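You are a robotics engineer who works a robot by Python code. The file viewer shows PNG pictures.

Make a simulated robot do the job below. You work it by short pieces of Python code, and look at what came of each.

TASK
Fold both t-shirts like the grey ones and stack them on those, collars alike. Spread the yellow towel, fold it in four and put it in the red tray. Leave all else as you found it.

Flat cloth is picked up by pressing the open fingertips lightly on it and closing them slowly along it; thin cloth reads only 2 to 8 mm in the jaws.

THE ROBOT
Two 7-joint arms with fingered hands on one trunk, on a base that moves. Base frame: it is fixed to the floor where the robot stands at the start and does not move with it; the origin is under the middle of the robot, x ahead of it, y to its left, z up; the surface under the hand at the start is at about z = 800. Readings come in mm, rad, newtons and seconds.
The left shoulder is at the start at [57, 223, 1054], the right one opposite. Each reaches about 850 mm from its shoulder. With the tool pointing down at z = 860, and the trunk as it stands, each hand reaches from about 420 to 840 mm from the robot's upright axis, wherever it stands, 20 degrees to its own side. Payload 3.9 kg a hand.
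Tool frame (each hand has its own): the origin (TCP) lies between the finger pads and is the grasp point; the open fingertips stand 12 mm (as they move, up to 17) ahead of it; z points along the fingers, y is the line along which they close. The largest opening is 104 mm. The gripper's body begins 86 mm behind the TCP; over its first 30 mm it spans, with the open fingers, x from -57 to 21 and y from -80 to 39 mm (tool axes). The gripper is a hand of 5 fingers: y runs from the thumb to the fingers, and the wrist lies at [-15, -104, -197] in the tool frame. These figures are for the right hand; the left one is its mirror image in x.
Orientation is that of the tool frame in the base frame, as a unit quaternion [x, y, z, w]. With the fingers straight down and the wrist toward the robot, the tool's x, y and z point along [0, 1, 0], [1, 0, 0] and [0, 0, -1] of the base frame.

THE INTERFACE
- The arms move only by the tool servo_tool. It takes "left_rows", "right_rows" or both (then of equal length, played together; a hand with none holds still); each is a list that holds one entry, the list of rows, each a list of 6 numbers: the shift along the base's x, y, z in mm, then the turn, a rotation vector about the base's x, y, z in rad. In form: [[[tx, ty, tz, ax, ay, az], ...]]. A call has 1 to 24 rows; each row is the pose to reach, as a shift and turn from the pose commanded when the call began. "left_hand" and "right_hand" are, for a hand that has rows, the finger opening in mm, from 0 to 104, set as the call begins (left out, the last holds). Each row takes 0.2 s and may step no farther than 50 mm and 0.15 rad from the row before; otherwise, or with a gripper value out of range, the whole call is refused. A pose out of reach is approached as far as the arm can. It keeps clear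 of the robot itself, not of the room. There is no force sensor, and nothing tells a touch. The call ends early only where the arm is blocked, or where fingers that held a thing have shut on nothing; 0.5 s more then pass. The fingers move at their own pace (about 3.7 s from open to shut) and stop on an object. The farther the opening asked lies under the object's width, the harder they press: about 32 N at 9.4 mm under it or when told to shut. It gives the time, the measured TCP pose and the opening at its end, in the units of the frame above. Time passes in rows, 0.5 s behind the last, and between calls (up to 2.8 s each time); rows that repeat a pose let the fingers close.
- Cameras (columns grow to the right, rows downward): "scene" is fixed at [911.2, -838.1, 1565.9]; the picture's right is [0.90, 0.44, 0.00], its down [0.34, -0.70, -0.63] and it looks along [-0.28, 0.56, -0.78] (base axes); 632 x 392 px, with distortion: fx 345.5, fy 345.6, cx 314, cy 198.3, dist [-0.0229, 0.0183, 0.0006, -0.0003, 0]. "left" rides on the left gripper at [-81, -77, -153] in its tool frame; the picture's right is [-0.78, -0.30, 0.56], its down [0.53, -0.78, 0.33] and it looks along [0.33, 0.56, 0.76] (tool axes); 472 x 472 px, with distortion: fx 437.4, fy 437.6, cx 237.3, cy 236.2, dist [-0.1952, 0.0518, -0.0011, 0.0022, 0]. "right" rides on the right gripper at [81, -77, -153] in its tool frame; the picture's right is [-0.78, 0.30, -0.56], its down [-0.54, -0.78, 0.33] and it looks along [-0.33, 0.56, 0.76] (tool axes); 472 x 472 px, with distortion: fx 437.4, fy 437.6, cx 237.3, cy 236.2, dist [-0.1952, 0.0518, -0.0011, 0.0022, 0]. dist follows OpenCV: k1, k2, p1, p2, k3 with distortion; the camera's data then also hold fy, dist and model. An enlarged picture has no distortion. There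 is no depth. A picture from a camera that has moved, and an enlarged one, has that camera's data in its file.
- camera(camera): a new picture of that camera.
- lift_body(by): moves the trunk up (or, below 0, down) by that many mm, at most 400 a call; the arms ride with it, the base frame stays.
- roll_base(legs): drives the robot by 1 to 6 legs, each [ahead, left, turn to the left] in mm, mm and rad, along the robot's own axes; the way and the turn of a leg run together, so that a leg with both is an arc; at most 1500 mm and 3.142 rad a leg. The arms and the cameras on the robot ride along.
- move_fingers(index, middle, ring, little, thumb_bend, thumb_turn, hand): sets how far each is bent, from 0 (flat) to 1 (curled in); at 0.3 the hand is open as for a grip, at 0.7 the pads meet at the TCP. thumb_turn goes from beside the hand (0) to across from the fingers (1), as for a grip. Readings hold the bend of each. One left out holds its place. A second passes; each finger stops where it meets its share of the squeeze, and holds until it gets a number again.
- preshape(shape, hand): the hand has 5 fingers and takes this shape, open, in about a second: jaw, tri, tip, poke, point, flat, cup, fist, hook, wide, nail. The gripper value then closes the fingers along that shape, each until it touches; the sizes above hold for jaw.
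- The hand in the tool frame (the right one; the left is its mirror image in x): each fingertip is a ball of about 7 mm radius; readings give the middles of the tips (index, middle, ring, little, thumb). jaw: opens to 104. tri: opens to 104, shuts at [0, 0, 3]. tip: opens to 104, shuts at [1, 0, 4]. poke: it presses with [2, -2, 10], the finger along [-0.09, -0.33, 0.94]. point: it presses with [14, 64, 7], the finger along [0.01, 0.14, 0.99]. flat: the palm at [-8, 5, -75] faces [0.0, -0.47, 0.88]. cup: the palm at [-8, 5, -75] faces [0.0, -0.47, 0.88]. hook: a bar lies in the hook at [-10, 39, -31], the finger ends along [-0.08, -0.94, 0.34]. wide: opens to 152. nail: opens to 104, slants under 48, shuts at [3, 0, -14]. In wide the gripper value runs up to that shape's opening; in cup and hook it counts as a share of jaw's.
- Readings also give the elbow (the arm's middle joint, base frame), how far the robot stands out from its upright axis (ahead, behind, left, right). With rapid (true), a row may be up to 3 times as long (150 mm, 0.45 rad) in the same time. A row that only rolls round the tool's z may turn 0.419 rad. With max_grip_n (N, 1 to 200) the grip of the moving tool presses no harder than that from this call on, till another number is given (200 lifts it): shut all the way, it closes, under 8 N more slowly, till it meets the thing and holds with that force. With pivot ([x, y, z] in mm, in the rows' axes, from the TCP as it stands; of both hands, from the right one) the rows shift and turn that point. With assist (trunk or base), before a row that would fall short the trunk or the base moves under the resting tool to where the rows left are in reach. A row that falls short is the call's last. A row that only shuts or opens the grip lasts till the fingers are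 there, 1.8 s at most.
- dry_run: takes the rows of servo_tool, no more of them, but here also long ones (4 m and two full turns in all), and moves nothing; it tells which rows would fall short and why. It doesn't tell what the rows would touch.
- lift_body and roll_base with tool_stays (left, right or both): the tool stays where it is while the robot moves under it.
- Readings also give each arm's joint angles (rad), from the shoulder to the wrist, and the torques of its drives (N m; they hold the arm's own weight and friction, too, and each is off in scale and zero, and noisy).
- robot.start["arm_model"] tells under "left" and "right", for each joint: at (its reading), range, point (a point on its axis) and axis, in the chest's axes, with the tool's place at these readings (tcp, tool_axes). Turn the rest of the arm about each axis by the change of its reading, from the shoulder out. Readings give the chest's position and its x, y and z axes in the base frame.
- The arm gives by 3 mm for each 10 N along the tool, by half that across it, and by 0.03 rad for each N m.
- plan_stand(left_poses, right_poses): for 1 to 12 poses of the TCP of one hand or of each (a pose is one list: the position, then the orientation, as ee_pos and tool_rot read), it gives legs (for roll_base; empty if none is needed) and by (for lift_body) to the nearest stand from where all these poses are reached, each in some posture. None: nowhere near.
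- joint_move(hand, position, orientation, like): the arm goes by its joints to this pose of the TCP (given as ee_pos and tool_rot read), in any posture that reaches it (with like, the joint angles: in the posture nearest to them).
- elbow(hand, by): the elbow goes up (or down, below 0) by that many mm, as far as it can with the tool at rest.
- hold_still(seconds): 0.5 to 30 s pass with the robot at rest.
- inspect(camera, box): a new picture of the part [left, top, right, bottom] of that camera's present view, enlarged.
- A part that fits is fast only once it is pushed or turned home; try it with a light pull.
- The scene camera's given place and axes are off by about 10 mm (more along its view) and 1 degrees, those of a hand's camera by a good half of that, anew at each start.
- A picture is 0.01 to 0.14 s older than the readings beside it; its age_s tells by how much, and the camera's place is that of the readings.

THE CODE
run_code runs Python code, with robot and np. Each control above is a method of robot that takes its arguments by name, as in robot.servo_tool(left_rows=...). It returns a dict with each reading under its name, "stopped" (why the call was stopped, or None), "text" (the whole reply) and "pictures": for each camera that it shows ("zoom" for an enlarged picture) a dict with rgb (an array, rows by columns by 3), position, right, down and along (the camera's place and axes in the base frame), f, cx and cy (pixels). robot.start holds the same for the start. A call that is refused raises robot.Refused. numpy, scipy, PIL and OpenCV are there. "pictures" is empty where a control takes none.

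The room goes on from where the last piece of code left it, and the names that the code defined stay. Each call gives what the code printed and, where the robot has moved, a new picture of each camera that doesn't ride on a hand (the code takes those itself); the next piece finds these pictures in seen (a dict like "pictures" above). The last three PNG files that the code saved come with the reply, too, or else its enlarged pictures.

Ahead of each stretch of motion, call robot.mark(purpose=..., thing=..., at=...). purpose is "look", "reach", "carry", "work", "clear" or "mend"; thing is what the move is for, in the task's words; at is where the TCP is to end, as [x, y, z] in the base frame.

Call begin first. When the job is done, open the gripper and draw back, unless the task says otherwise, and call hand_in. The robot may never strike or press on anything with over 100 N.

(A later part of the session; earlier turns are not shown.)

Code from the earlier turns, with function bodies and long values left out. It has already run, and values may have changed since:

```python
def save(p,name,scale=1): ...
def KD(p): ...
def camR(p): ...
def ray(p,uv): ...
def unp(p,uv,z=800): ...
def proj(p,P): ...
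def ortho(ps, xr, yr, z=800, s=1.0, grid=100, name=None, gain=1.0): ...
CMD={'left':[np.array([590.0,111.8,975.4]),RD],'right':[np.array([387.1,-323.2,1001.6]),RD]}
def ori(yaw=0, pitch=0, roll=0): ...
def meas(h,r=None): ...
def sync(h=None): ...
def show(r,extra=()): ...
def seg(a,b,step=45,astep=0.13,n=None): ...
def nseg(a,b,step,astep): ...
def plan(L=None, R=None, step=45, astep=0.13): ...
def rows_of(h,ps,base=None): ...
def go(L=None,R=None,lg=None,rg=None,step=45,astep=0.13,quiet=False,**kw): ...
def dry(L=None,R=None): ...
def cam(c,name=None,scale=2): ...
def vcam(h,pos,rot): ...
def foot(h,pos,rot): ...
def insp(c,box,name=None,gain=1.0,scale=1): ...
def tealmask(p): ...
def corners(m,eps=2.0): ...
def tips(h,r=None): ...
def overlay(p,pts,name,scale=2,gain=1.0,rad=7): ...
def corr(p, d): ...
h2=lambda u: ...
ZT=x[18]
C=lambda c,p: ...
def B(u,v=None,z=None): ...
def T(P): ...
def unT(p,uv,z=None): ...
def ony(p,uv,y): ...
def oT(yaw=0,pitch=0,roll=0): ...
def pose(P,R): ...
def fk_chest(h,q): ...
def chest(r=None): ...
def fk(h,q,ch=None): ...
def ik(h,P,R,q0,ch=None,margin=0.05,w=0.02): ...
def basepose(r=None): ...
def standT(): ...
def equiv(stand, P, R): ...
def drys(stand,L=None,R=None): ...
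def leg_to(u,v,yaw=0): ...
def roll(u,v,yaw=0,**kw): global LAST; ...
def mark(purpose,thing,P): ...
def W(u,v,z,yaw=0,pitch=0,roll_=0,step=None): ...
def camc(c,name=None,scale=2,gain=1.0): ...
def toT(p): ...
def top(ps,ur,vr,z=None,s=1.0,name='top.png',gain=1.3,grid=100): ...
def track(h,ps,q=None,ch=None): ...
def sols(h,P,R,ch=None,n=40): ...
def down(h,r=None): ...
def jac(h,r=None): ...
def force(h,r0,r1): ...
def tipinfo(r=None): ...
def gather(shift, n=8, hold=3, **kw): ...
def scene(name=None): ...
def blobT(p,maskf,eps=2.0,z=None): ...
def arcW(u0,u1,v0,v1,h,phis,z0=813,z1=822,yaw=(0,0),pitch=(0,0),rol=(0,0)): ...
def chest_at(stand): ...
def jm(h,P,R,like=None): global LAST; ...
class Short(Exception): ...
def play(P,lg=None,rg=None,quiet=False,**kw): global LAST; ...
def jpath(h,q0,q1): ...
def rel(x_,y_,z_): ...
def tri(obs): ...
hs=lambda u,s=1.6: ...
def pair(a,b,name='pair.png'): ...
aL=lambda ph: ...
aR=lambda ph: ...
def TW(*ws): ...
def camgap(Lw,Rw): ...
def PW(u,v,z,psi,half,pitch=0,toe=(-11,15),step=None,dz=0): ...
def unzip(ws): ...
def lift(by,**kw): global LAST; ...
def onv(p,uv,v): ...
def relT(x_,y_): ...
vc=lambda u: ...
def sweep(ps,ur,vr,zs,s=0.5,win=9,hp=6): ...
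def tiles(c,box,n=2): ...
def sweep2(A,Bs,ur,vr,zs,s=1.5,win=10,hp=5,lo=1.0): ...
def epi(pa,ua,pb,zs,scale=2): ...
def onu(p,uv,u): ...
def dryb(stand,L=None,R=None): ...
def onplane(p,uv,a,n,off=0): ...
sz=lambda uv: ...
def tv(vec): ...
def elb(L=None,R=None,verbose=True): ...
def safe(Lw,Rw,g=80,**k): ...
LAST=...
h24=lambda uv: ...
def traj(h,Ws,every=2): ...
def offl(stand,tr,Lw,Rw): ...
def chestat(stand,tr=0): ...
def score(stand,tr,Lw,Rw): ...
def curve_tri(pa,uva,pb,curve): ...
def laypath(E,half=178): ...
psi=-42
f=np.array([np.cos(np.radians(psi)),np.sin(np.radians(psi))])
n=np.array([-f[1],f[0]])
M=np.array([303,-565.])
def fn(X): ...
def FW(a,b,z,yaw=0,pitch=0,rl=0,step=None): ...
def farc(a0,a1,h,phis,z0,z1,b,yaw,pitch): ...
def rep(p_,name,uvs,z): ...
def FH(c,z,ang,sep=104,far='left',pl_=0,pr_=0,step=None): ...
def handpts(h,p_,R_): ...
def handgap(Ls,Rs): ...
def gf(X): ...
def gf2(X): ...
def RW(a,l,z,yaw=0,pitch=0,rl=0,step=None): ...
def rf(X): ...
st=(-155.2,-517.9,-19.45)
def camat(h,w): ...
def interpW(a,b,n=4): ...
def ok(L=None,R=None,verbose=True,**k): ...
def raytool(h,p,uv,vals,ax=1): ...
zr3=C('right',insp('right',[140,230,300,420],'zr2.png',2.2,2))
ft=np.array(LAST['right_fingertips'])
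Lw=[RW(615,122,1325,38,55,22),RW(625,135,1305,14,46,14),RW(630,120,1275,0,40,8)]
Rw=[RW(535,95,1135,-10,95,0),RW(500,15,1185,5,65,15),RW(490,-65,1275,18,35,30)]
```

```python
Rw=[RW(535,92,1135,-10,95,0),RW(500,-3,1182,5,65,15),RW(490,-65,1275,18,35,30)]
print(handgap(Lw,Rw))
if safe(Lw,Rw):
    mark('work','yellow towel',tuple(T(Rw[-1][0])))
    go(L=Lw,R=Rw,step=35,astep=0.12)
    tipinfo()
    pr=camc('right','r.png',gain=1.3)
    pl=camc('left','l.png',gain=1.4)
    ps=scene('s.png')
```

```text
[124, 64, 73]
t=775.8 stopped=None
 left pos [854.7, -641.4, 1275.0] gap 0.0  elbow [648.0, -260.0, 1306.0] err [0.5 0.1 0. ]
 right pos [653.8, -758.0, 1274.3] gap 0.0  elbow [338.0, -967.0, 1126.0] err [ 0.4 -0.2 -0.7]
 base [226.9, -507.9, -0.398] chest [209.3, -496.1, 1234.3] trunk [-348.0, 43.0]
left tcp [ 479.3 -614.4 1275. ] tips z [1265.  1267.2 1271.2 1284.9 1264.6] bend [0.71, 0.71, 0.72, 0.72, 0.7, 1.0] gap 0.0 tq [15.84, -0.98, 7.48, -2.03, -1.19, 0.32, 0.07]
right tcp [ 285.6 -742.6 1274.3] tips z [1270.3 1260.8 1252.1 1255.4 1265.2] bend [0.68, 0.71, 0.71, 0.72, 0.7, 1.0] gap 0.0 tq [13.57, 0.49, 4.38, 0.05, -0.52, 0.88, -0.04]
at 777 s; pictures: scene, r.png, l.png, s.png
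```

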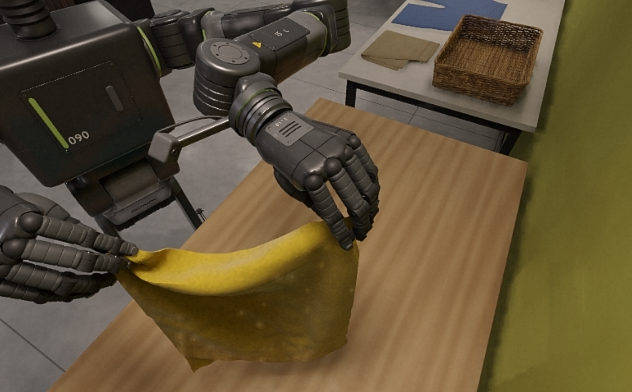

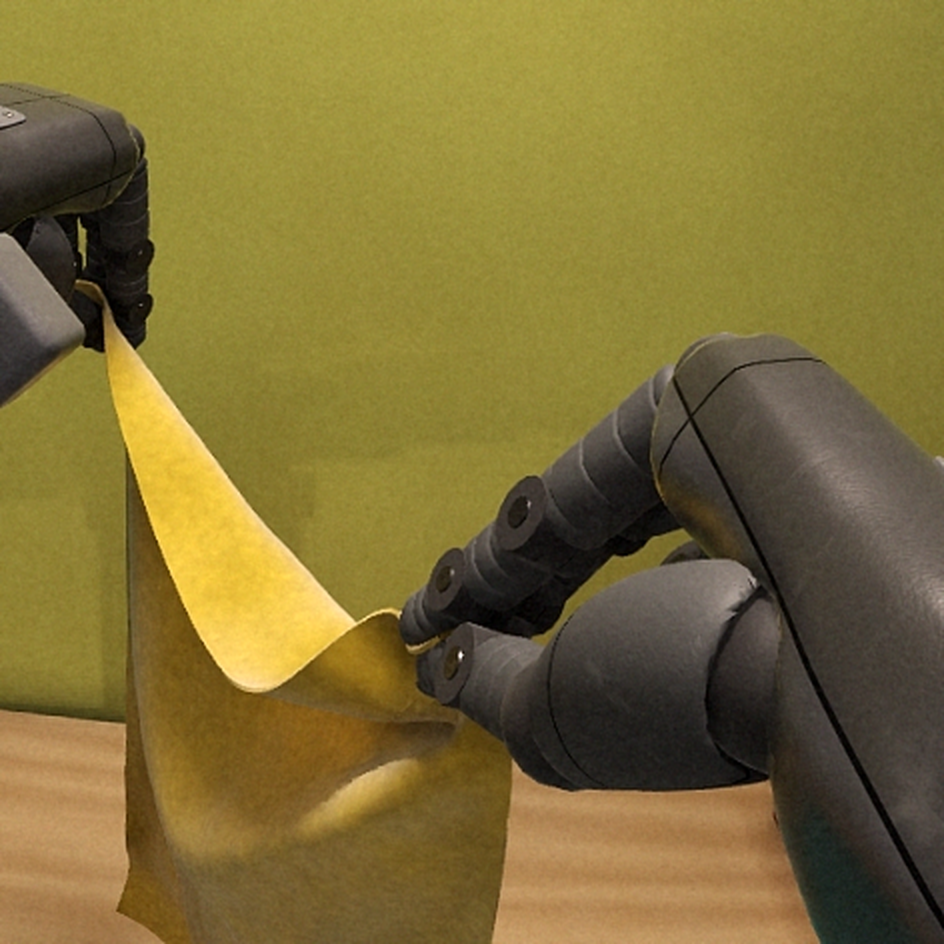

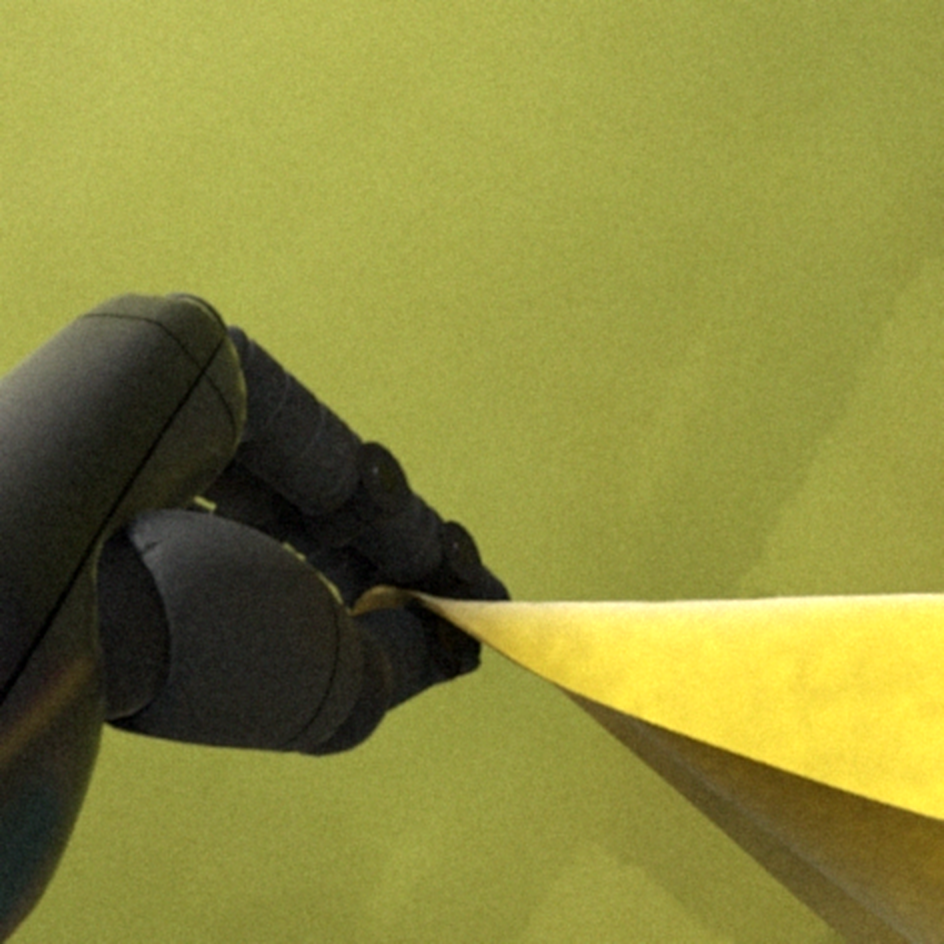

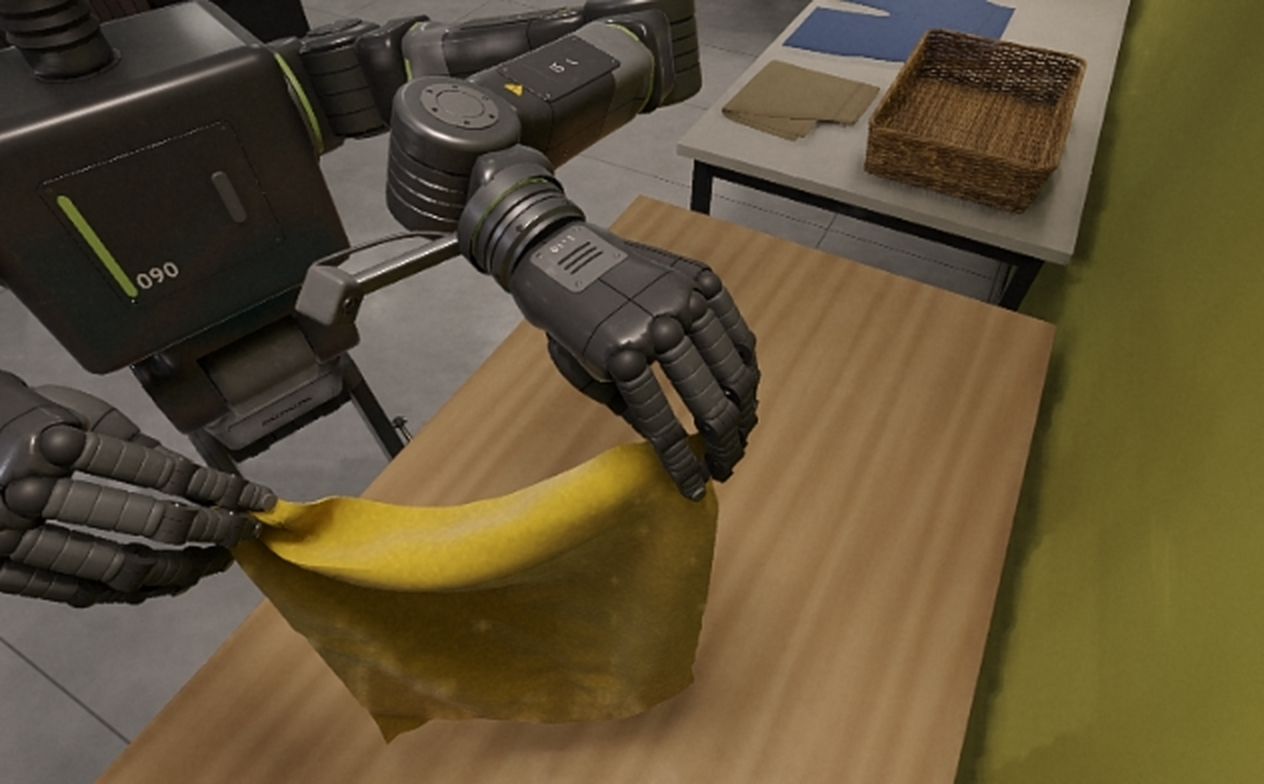

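```python
def setlay(m,ps_):
    global M,psi,f,n
    M=np.array(m,float); psi=ps_
    f=np.array([np.cos(np.radians(psi)),np.sin(np.radians(psi))]); n=np.array([-f[1],f[0]])
setlay((330,-570),-50)
w_=FW(100,50,900,10,20,5); w2=W(*(M+100*f+50*n),900,psi+10,20,5)
print(np.abs(w_[0]-w2[0]).max(),(w_[1]*w2[1].inv()).magnitude(), fn(T(w_[0])))
HB=129
def pair(a,h,oL,oR,step=None,hb=None,dzl=0,dal=0):
    hb=hb or HB
    return FW(a+dal,hb,ZT+h+dzl,*oL,step),FW(a,-hb,ZT+h,*oR,step)
oL0,oR0=(15,32,10),(25,28,35)
oL1,oR1=(0,12,10),(0,12,32)
lay=[(144,440),(109,412),(4,344),(-66,288),(-125,232),(-150,200)]
fold=[(-100,195),(-30,160),(40,100),(85,45),(98,25)]
def full():
    ws=[pair(a,h,oL0,oR0) for a,h in lay]
    for i,(a,h) in enumerate(fold):
        k=(i+1)/len(fold)
        ws.append(pair(a,h,tuple(np.array(oL0)*(1-k)+np.array(oL1)*k),tuple(np.array(oR0)*(1-k)+np.array(oR1)*k)))
    return [w[0] for w in ws],[w[1] for w in ws]
Lw,Rw=full()
print(camgap(Lw,Rw))
for stand in [(-160,-300,-25),(-160,-380,-25),(-160,-220,-25),(-185,-300,-35),(-185,-220,-35),(-160,-400,-19.45),(-155.2,-517.9,-19.45)]:
    print(stand,[(tr,score(stand,tr,Lw,Rw)) for tr in (170,120,70,20)])
```

```text
0.0 0.0 [100.  50.]
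[187, 187, 187, 187, 187, 187, 181, 176, 171, 166, 162]
(-160, -300, -25) [(170, (-1, 0)), (120, (-1, 0)), (70, (-1, 0)), (20, (-1, 0))]
(-160, -380, -25) [(170, (-1, 0)), (120, (-1, 0)), (70, (-1, 0)), (20, (-1, 0))]
(-160, -220, -25) [(170, (-1, 0)), (120, (-1, 0)), (70, (-1, 0)), (20, (-1, 0))]
(-185, -300, -35) [(170, (np.float64(0.14), 990)), (120, (-1, 0)), (70, (-1, 0)), (20, (-1, 0))]
(-185, -220, -35) [(170, (-1, 0)), (120, (np.float64(0.11), 973)), (70, (-1, 0)), (20, (-1, 0))]
(-160, -400, -19.45) [(170, (-1, 0)), (120, (-1, 0)), (70, (-1, 0)), (20, (-1, 0))]
(-155.2, -517.9, -19.45) [(170, (-1, 0)), (120, (-1, 0)), (70, (-1, 0)), (20, (-1, 0))]
at 777 s; pictures: none, as the robot has not moved
```

```python
res=[]
for Mu,ps_ in [(340,-45),(390,-45),(390,-52),(440,-45)]:
    setlay((Mu,-570),ps_)
    Lw,Rw=full()
    for su,sy in [(-160,-22),(-185,-33)]:
        for sv in (-400,-330,-260,-190):
            for tr in (170,110):
                s=score((su,sv,sy),tr,Lw,Rw)
                if s[0]>0: res.append((float(s[0]),s[1],Mu,ps_,su,sv,sy,tr))
for r_ in sorted(res,reverse=True)[:25]: print(r_)
print(len(res))
```

```text
(0.26, 993, 390, -52, -185, -400, -33, 170)
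(0.24, 962, 440, -45, -185, -400, -33, 110)
(0.19, 982, 390, -45, -185, -400, -33, 170)
(0.19, 973, 390, -52, -185, -400, -33, 110)
(0.18, 962, 390, -52, -185, -330, -33, 110)
(0.16, 988, 390, -45, -185, -330, -33, 170)
(0.15, 1010, 340, -45, -185, -260, -33, 170)
(0.15, 956, 390, -45, -185, -330, -33, 110)
(0.13, 997, 390, -52, -160, -400, -22, 170)
(0.13, 990, 340, -45, -185, -330, -33, 170)
(0.13, 965, 440, -45, -160, -400, -22, 110)
(0.1, 991, 390, -45, -160, -400, -22, 170)
(0.1, 967, 390, -45, -185, -260, -33, 110)
(0.1, 960, 440, -45, -185, -330, -33, 110)
(0.08, 962, 340, -45, -185, -260, -33, 110)
(0.07, 956, 390, -45, -185, -400, -33, 110)
16
at 777 s; pictures: none, as the robot has not moved
```

```python
setlay((340,-510),38)
def pair2(a,h,pitch,toe=25,hb=86,step=None): return FW(a,hb,ZT+h,-toe,pitch,0,step),FW(a,-hb,ZT+h,toe,pitch,0,step)
ws=[pair2(-135,80,5),pair2(-135,11,0),pair2(-110,70,10),pair2(-10,140,20),pair2(90,100,15),pair2(135,28,10),pair2(165,25,20)]
L2,R2=[w[0] for w in ws],[w[1] for w in ws]
print(camgap(L2,R2))
for stand in [(-165,-800,25),(-165,-860,25),(-185,-860,33),(-185,-920,36),(-165,-740,20)]:
    print(stand,[(tr,score(stand,tr,L2,R2)) for tr in (170,110,60,10)])
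setlay((340,-510),-52)
Lw,Rw=full()
print(score((-235,-340,-33),170,Lw,Rw),score((-235,-340,-33),140,Lw,Rw))
print([np.round(T(w[0])) for w in (Lw[0],Rw[0])])
```

```text
[101, 90, 112, 131, 122, 112, 131]
(-165, -800, 25) [(170, (-1, 0)), (110, (-1, 0)), (60, (np.float64(0.16), 960)), (10, (np.float64(0.13), 926))]
(-165, -860, 25) [(170, (-1, 0)), (110, (-1, 0)), (60, (-1, 0)), (10, (-1, 0))]
(-185, -860, 33) [(170, (-1, 0)), (110, (-1, 0)), (60, (-1, 0)), (10, (np.float64(0.17), 928))]
(-185, -920, 36) [(170, (-1, 0)), (110, (-1, 0)), (60, (-1, 0)), (10, (-1, 0))]
(-165, -740, 20) [(170, (-1, 0)), (110, (-1, 0)), (60, (np.float64(0.11), 953)), (10, (np.float64(0.06), 920))]
(np.float64(0.26), 993) (np.float64(0.24), 982)
[array([ 530., -544., 1239.]), array([ 327., -703., 1239.])]
at 777 s; pictures: none, as the robot has not moved
```

```python
setlay((305,-520),-52)
print([np.round(fn(T(CMD[h][0])),0) for h in ('left','right')])
mark('carry','yellow towel',tuple(T(pair(144,440,oL0,oR0)[1][0])))
roll(-270,-350,-33)
print(standT())
Lw,Rw=full()
print(safe(Lw,Rw))
print([np.round(fn(T(CMD[h][0])),0) for h in ('left','right')])
```

```text
[array([182.,  79.]), array([ 163., -152.])]
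t=779.7 stopped=None
 left pos [700.3, -608.2, 1275.2] gap 0.0  elbow [589.0, -190.0, 1306.0] err [0. 0. 0.]
 right pos [477.7, -674.0, 1274.8] gap 0.0  elbow [122.0, -804.0, 1126.0] err [0. 0. 0.]
 base [127.4, -332.0, -0.64] chest [106.6, -315.6, 1234.3] trunk [-348.0, 43.0]
stand (array([-264.8, -348.1]), np.float64(-33.32))
(array([-264.8, -348.1]), np.float64(-33.32))
True
[array([ 67., -29.]), array([  -6., -250.])]
at 780 s; pictures: scene
```

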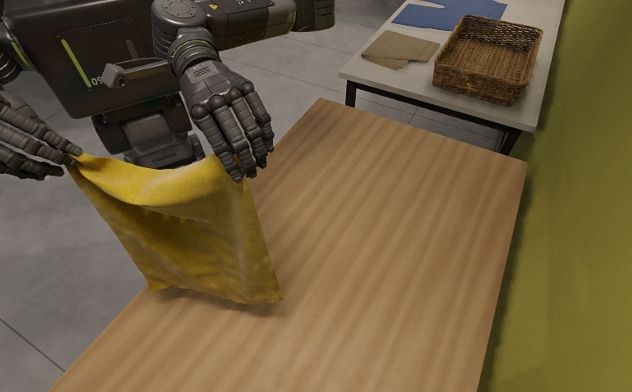

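```python
w1=pair(144,450,oL0,oR0,hb=128)
mark('carry','yellow towel',tuple(T(w1[1][0])))
if safe([w1[0]],[w1[1]]):
    go(L=[w1[0]],R=[w1[1]],step=25)
    pr=camc('right','r.png',gain=1.3)
    pl=camc('left','l.png',gain=1.4)
    ps=scene('s.png')
```

```text
t=782.9 stopped=None
 left pos [874.1, -582.2, 1249.0] gap 0.0  elbow [592.0, -194.0, 1292.0] err [ 0.7  0.4 -0.3]
 right pos [663.3, -728.6, 1248.7] gap 0.0  elbow [227.0, -745.0, 1153.0] err [ 0.5 -0.4 -0.6]
 base [127.5, -332.1, -0.64] chest [108.8, -316.1, 1234.1] trunk [-348.0, 43.0]
at 784 s; pictures: scene, r.png, l.png, s.png
```

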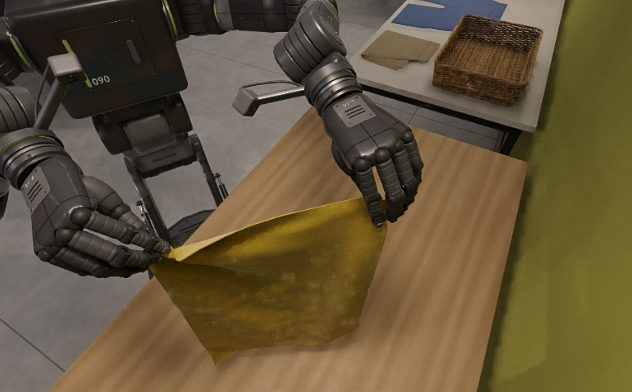

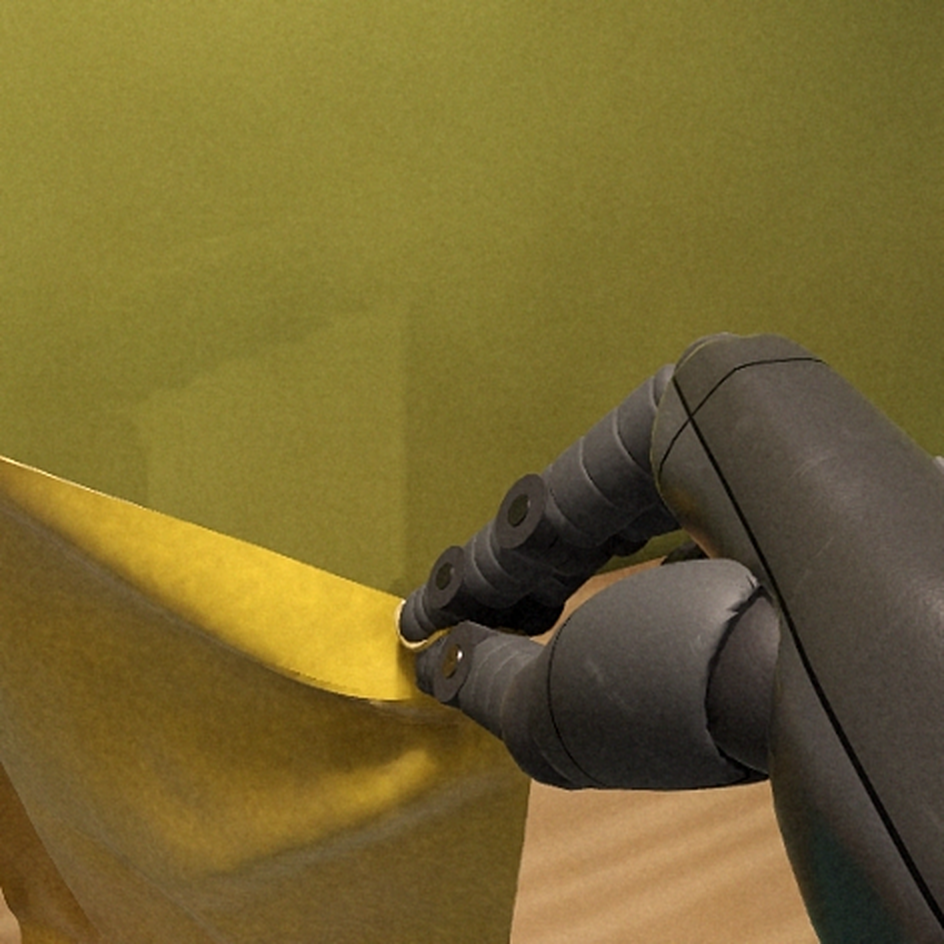

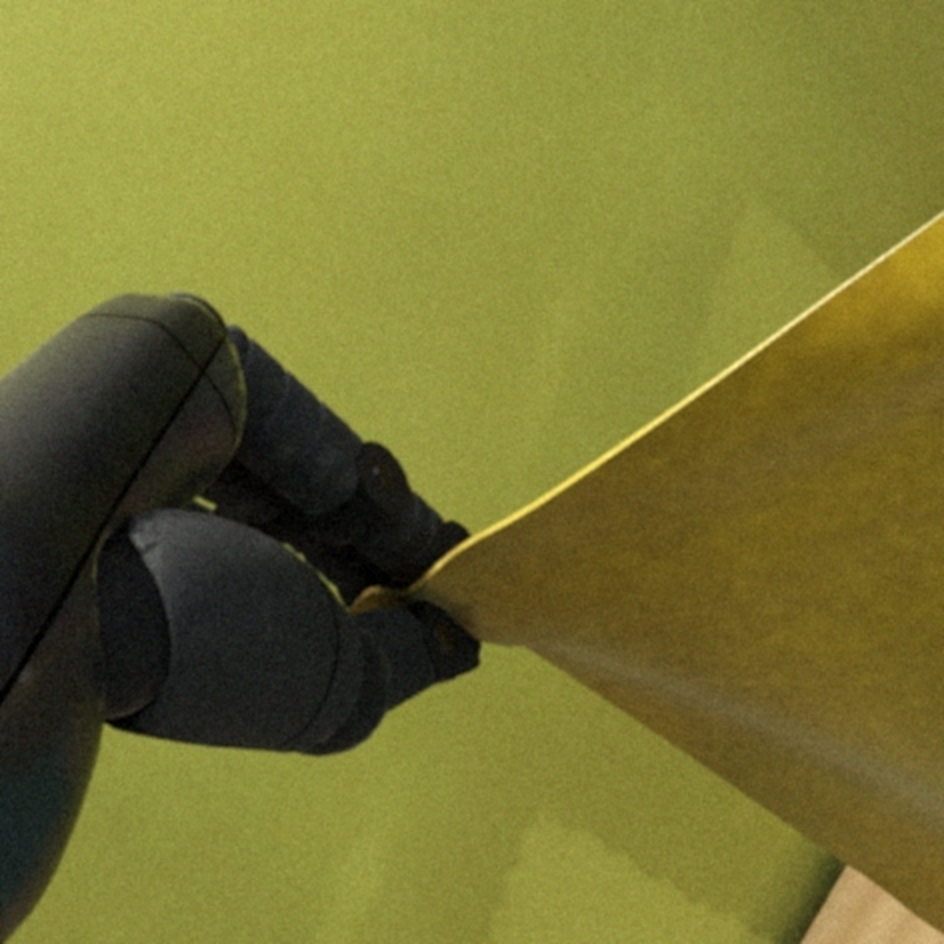

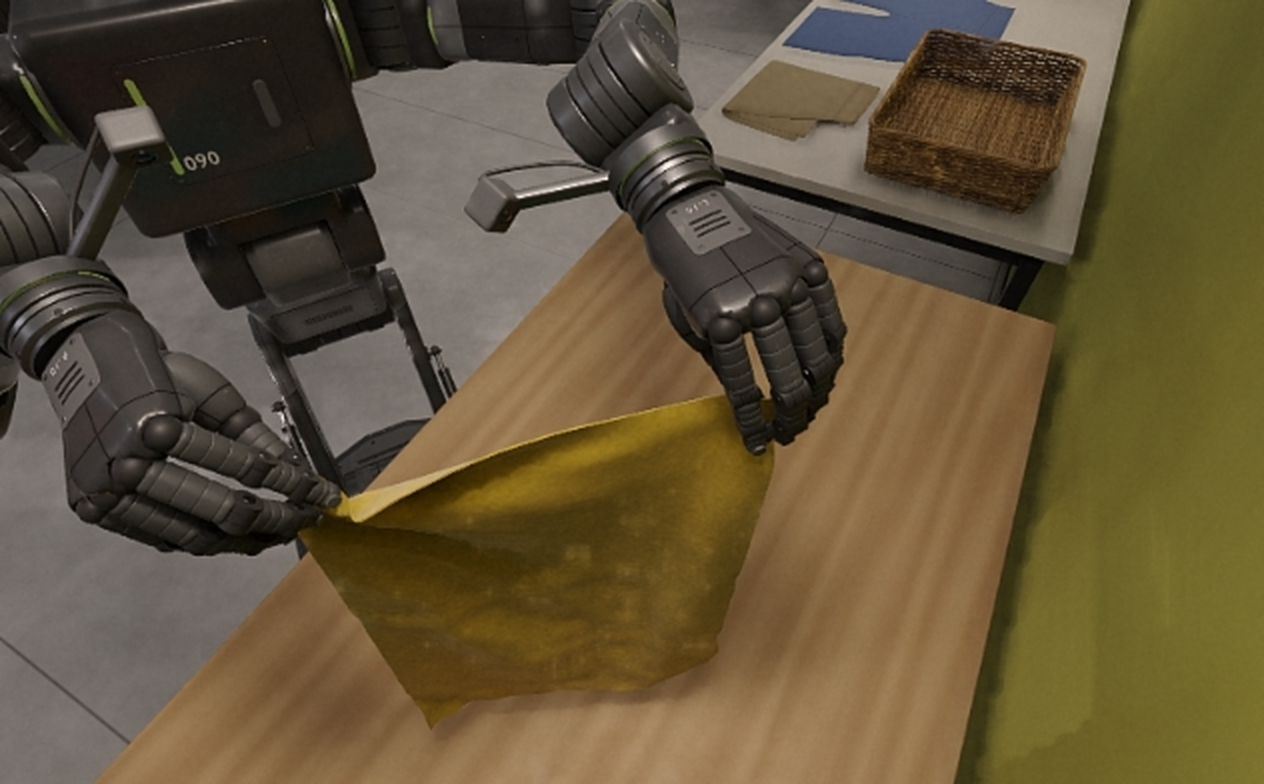

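```python
zs=C('scene',insp('scene',[195,270,385,385],'zs.png',1.6,2))
ps=scene()
for nm,uv in {'D':(432,729),'m1':(470,703),'m2':(560,692),'m3':(640,688),'C':(717,655)}.items():
    print(nm,[(z,np.round(fn(unT(ps,h2(uv),z).ravel()),0).tolist()) for z in (810,830,850,870)])
```

```text
D [(810, [149.0, -164.0]), (830, [155.0, -159.0]), (850, [161.0, -155.0]), (870, [167.0, -150.0])]
m1 [(810, [130.0, -124.0]), (830, [136.0, -121.0]), (850, [142.0, -117.0]), (870, [148.0, -114.0])]
m2 [(810, [134.0, -29.0]), (830, [140.0, -28.0]), (850, [146.0, -27.0]), (870, [152.0, -26.0])]
m3 [(810, [143.0, 56.0]), (830, [149.0, 55.0]), (850, [155.0, 54.0]), (870, [161.0, 53.0])]
C [(810, [123.0, 145.0]), (830, [129.0, 142.0]), (850, [136.0, 139.0]), (870, [142.0, 135.0])]
at 784 s; pictures: zs.png
```

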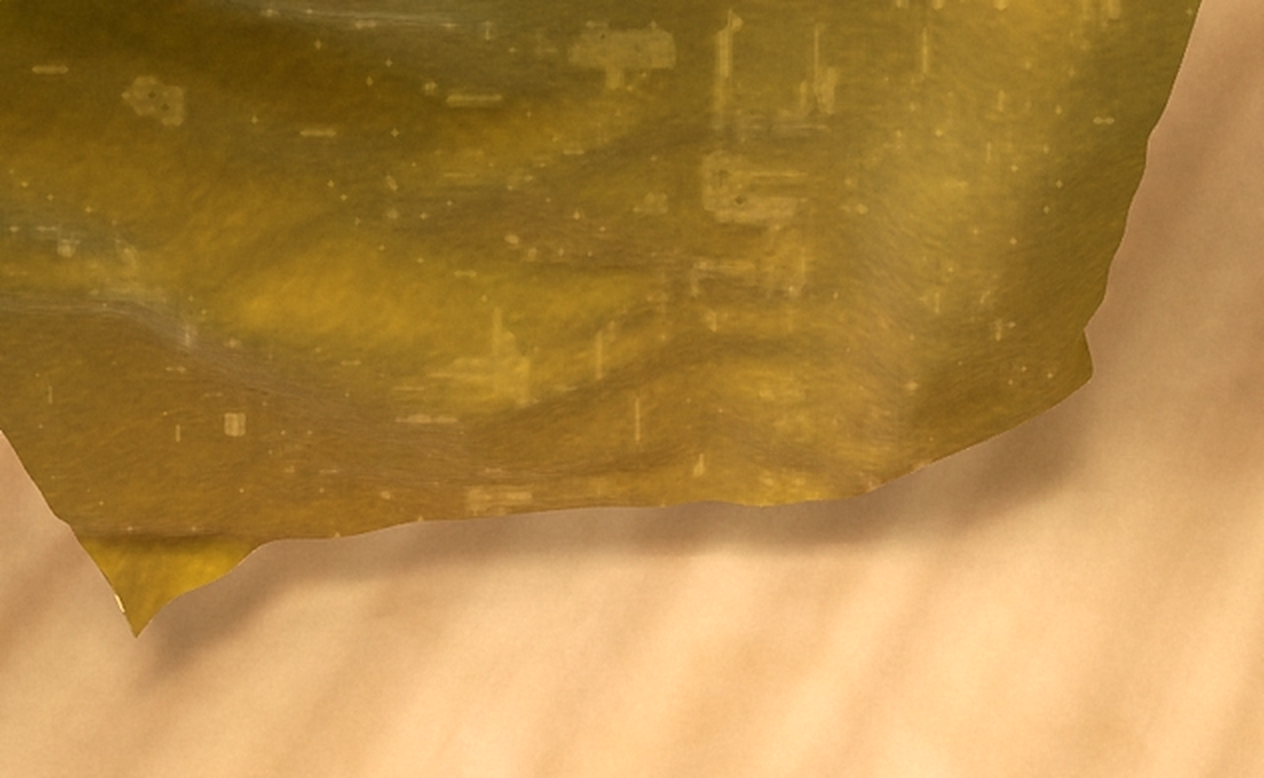

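```python
HB=128
lay1=[(144,420),(112,394),(45,362),(-15,322)]
ws=[pair(a,h,oL0,oR0,step=30) for a,h in lay1]
Lw,Rw=[w[0] for w in ws],[w[1] for w in ws]
ws2=[pair(a,h,oL0,oR0) for a,h in [(-80,268),(-135,222),(-180,196),(-200,196)]]
print(ok(Lw+[w[0] for w in ws2],Rw+[w[1] for w in ws2]))
if safe(Lw,Rw):
    mark('work','yellow towel',tuple(T(ws2[1][1][0])))
    go(L=Lw,R=Rw,step=30)
    ps=scene('s.png')
    zs=C('scene',insp('scene',[170,250,385,385],'zs.png',1.4,2))
```

```text
True
t=787.1 stopped=None
 left pos [782.6, -450.8, 1121.6] gap 0.0  elbow [573.0, -32.0, 1231.0] err [-0.4  1.   0.3]
 right pos [571.8, -597.5, 1121.6] gap 0.0  elbow [171.0, -721.0, 1037.0] err [-0.6 -0.1  0.3]
 base [127.5, -332.1, -0.64] chest [107.8, -314.4, 1234.2] trunk [-348.0, 43.0]
at 787 s; pictures: scene, s.png, zs.png
```

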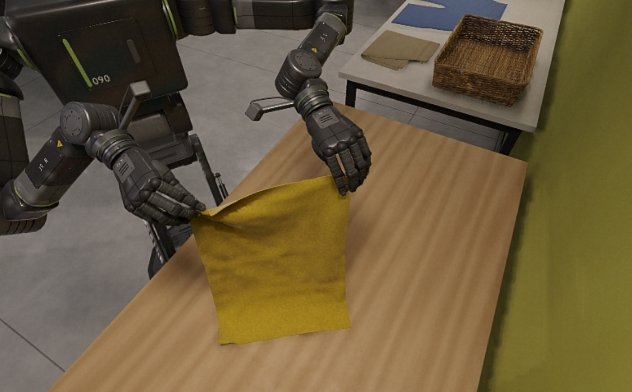

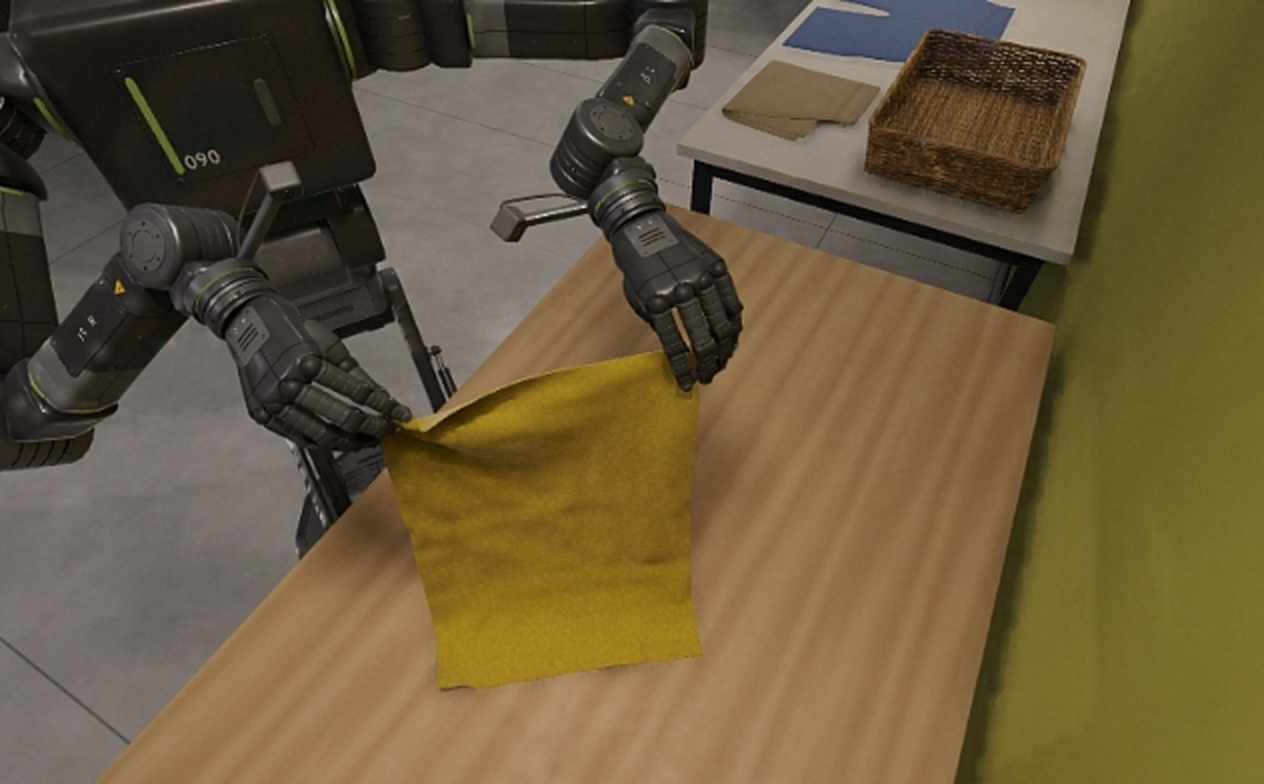

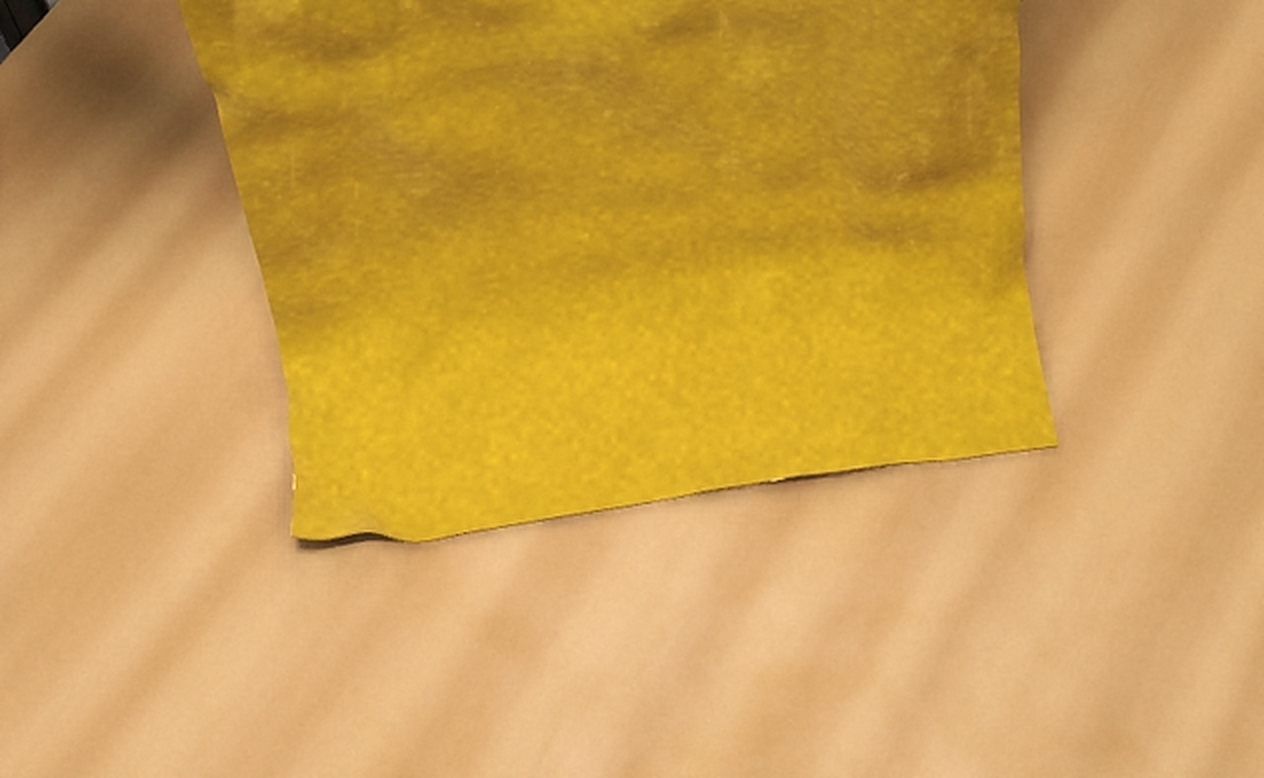

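```python
def q(p,uv,z=801): return np.round(fn(unT(p,h2(uv),z).ravel()),1)
print('D',q(zs,(293,537),803),'C',q(zs,(1056,445)),'mid',q(zs,(700,493)))
print('left edge',q(zs,(1030,300)),'right edge',q(zs,(288,390)))
```

```text
D [ 104.9 -160.6] C [117.3 131.3] mid [113.   -7.1]
left edge [ 58.5 134.2] right edge [  46.8 -164. ]
at 787 s; pictures: none, as the robot has not moved
```

```python
far=M+111.5*f-14.7*n
ps_=-54.4
f_n=np.array([np.cos(np.radians(ps_)),np.sin(np.radians(ps_))])
setlay(far-104*f_n,ps_)
print(M,[np.round(fn(T(CMD[h][0])),0) for h in ('left','right')])
print('D',q(zs,(293,537),803),'C',q(zs,(1056,445)))
def pair(a,h,oL,oR,step=None,bl=125,br=-131,dal=0,dzl=0):
    return FW(a+dal,bl,ZT+h+dzl,*oL,step),FW(a,br,ZT+h,*oR,step)
def mix(a,b,k): return tuple(np.array(a,float)*(1-k)+np.array(b,float)*k)
oL0,oR0=(17,32,10),(27,28,35)
oL1,oR1=(0,12,10),(0,12,32)
path=[(-72,272,0,136,-120),(-120,222,0,134,-122),(-133,196,0,133,-123),(-108,186,0.1,132,-124),(-55,168,0.3,130,-126),(0,128,0.55,128,-128),(35,92,0.7,127,-129)]
ws=[pair(a,h,mix(oL0,oL1,k),mix(oR0,oR1,k),30,bl,br) for a,h,k,bl,br in path]
Lw,Rw=[w[0] for w in ws],[w[1] for w in ws]
we=pair(75,25,oL1,oR1)
print(safe(Lw+[we[0]],Rw+[we[1]]))
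```

```text
[ 301.52 -532.35] [array([-28., 137.]), array([ -18., -118.])]
D [ 103.5 -146. ] C [103.7 146.1]
True
at 787 s; pictures: scene
```

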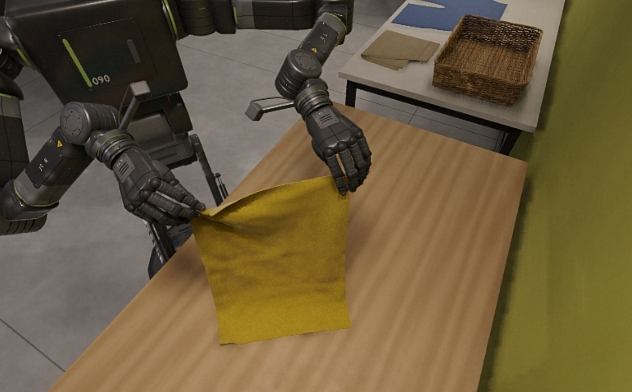

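```python
def pairr(a,h,k,bl,br,e=6,step=30):
    r_=np.array([a+100,h],float); r_/=np.linalg.norm(r_)
    return FW(a+e*r_[0],bl,ZT+h+e*r_[1],*mix(oL0,oL1,k),step),FW(a-e*r_[0],br,ZT+h-e*r_[1],*mix(oR0,oR1,k),step)
path=[(-72,272,0,130,-126),(-120,222,0,126,-130),(-133,196,0,125,-131),(-108,186,0.1,125,-131),(-55,168,0.3,125,-131),(0,128,0.55,125,-131),(33,92,0.7,125,-131)]
ws=[pairr(*p_) for p_ in path]
Lw,Rw=[w[0] for w in ws],[w[1] for w in ws]
if safe(Lw,Rw):
    mark('work','yellow towel',tuple(T(we[1][0])))
    go(L=Lw,R=Rw,step=30)
    pr=camc('right','r.png',gain=1.3)
    ps=scene('s.png')
    zs=C('scene',insp('scene',[160,200,400,370],'zs.png',1.3,2))
```

```text
t=791.6 stopped=None
 left pos [808.1, -515.3, 894.5] gap 0.0  elbow [592.0, -138.0, 1172.0] err [ 0.1 -0.8 -0.2]
 right pos [586.0, -643.2, 887.9] gap 0.0  elbow [121.0, -679.0, 973.0] err [-0.2 -0.5 -0. ]
 base [127.5, -332.1, -0.64] chest [107.9, -314.9, 1233.9] trunk [-348.0, 43.0]
at 792 s; pictures: scene, r.png, s.png, zs.png
```

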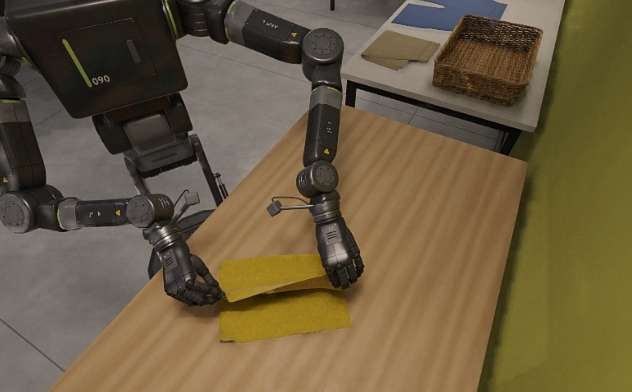

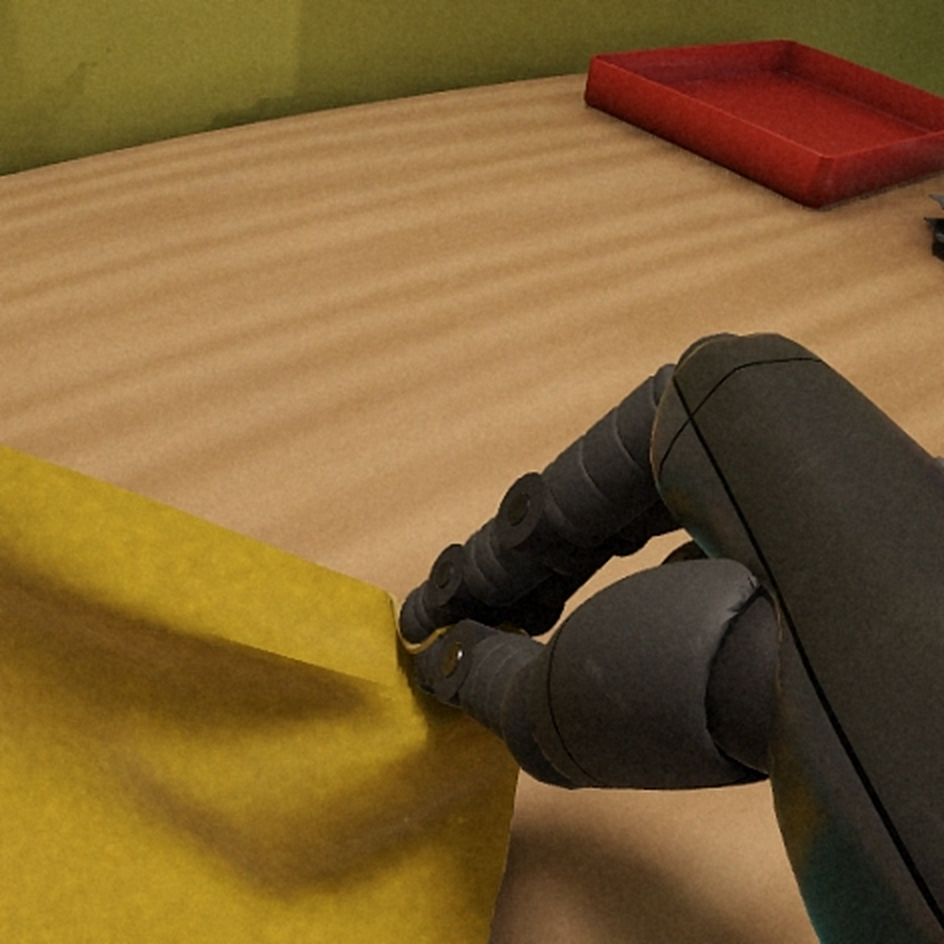

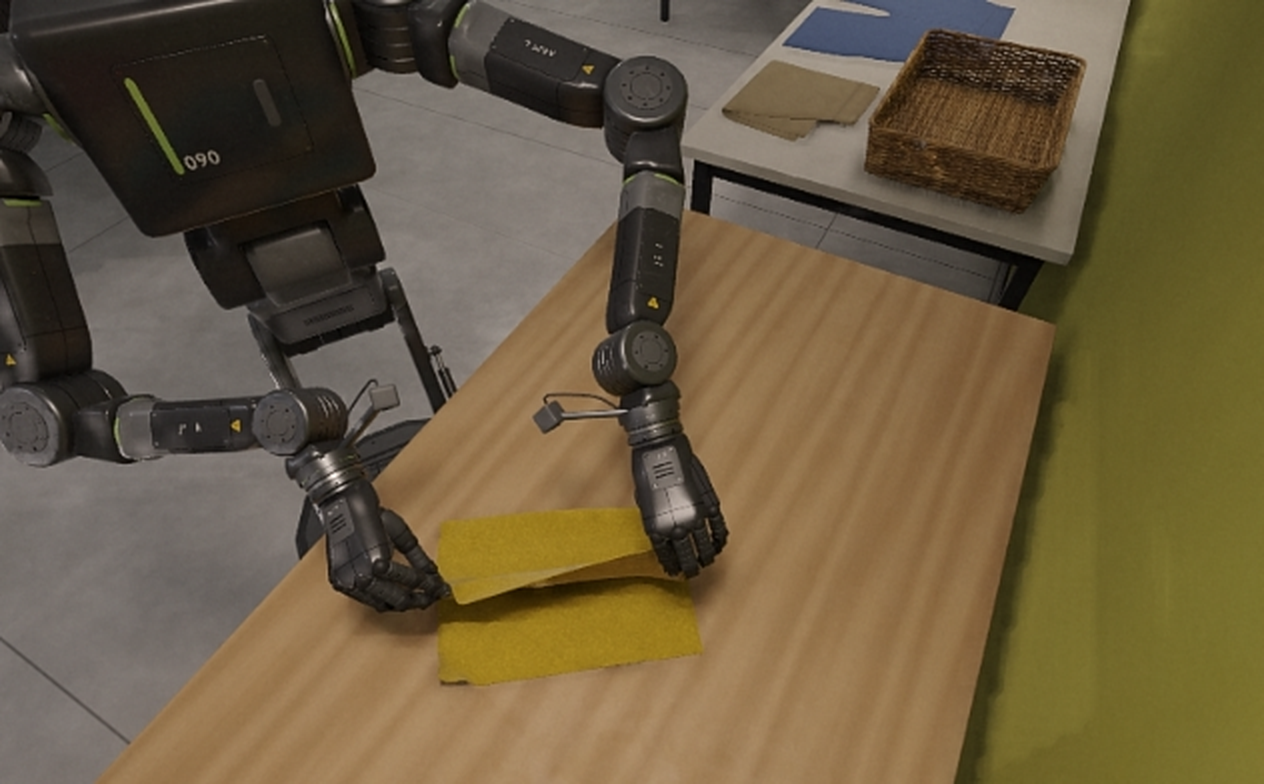

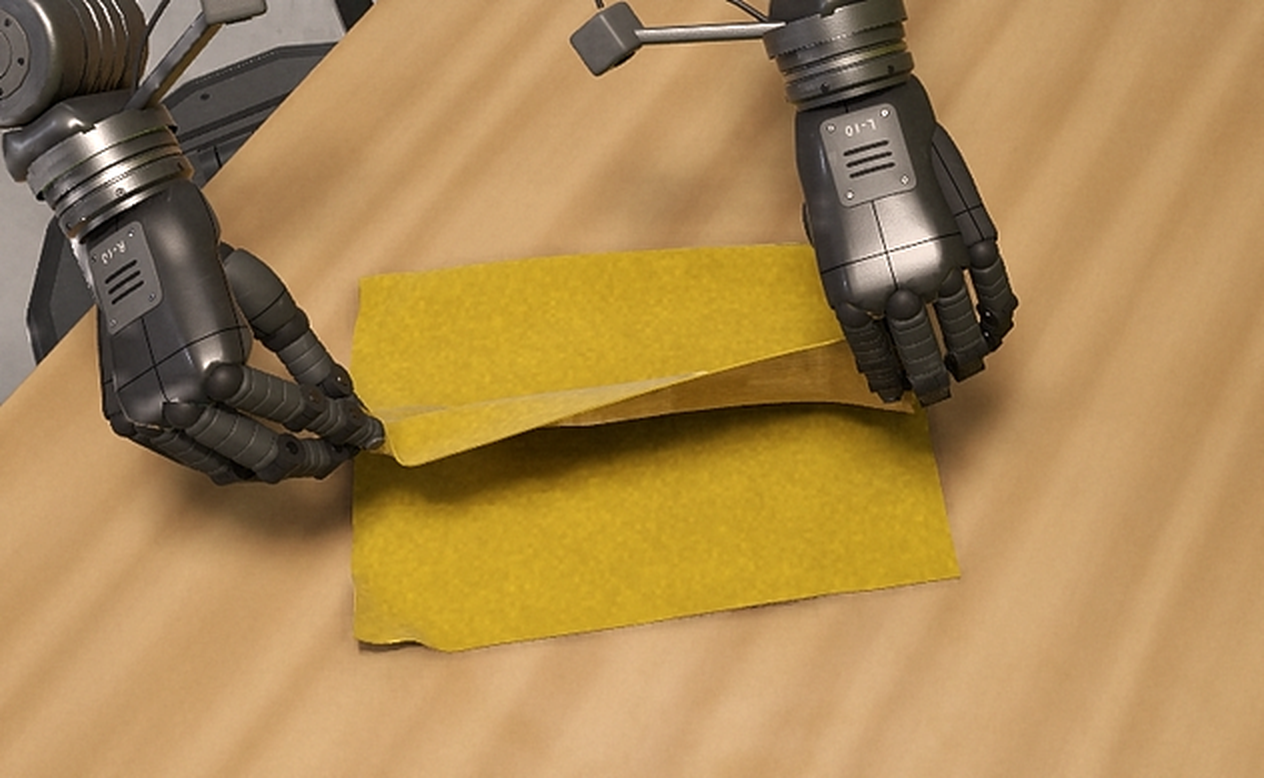

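```python
print('D',q(zs,(356,638),806),'C',q(zs,(960,577)),'mid',q(zs,(700,616)),q(zs,(450,652)))
for z in (806,812,818):
    print(z,[q(zs,uv,z).tolist() for uv in [(360,276),(450,268),(550,257),(650,248),(740,245),(810,245)]])
print('edges',q(zs,(354,350),815),q(zs,(352,500)),q(zs,(935,450)))
```

```text
D [  96.8 -143.5] C [101.4 147.5] mid [104.7  19.8] [107.  -99.8]
806 [[-100.6, -152.5], [-99.5, -102.9], [-99.7, -47.4], [-98.5, 8.5], [-94.2, 58.8], [-89.4, 97.8]]
812 [[-97.0, -151.0], [-95.9, -101.8], [-96.1, -46.7], [-94.9, 8.7], [-90.7, 58.7], [-85.8, 97.4]]
818 [[-93.4, -149.5], [-92.3, -100.7], [-92.5, -46.1], [-91.3, 9.0], [-87.1, 58.5], [-82.3, 96.9]]
edges [ -50.5 -151. ] [  26.1 -150.7] [ 35.8 146.8]
at 792 s; pictures: none, as the robot has not moved
```

```python
pl=camc('left','l.png',gain=1.3)
za=C('scene',insp('scene',[280,235,370,305],'za.png',1.3,2))
zb=C('scene',insp('scene',[200,245,290,315],'zb.png',1.3,2))
```

```text
at 792 s; pictures: l.png, za.png, zb.png
```

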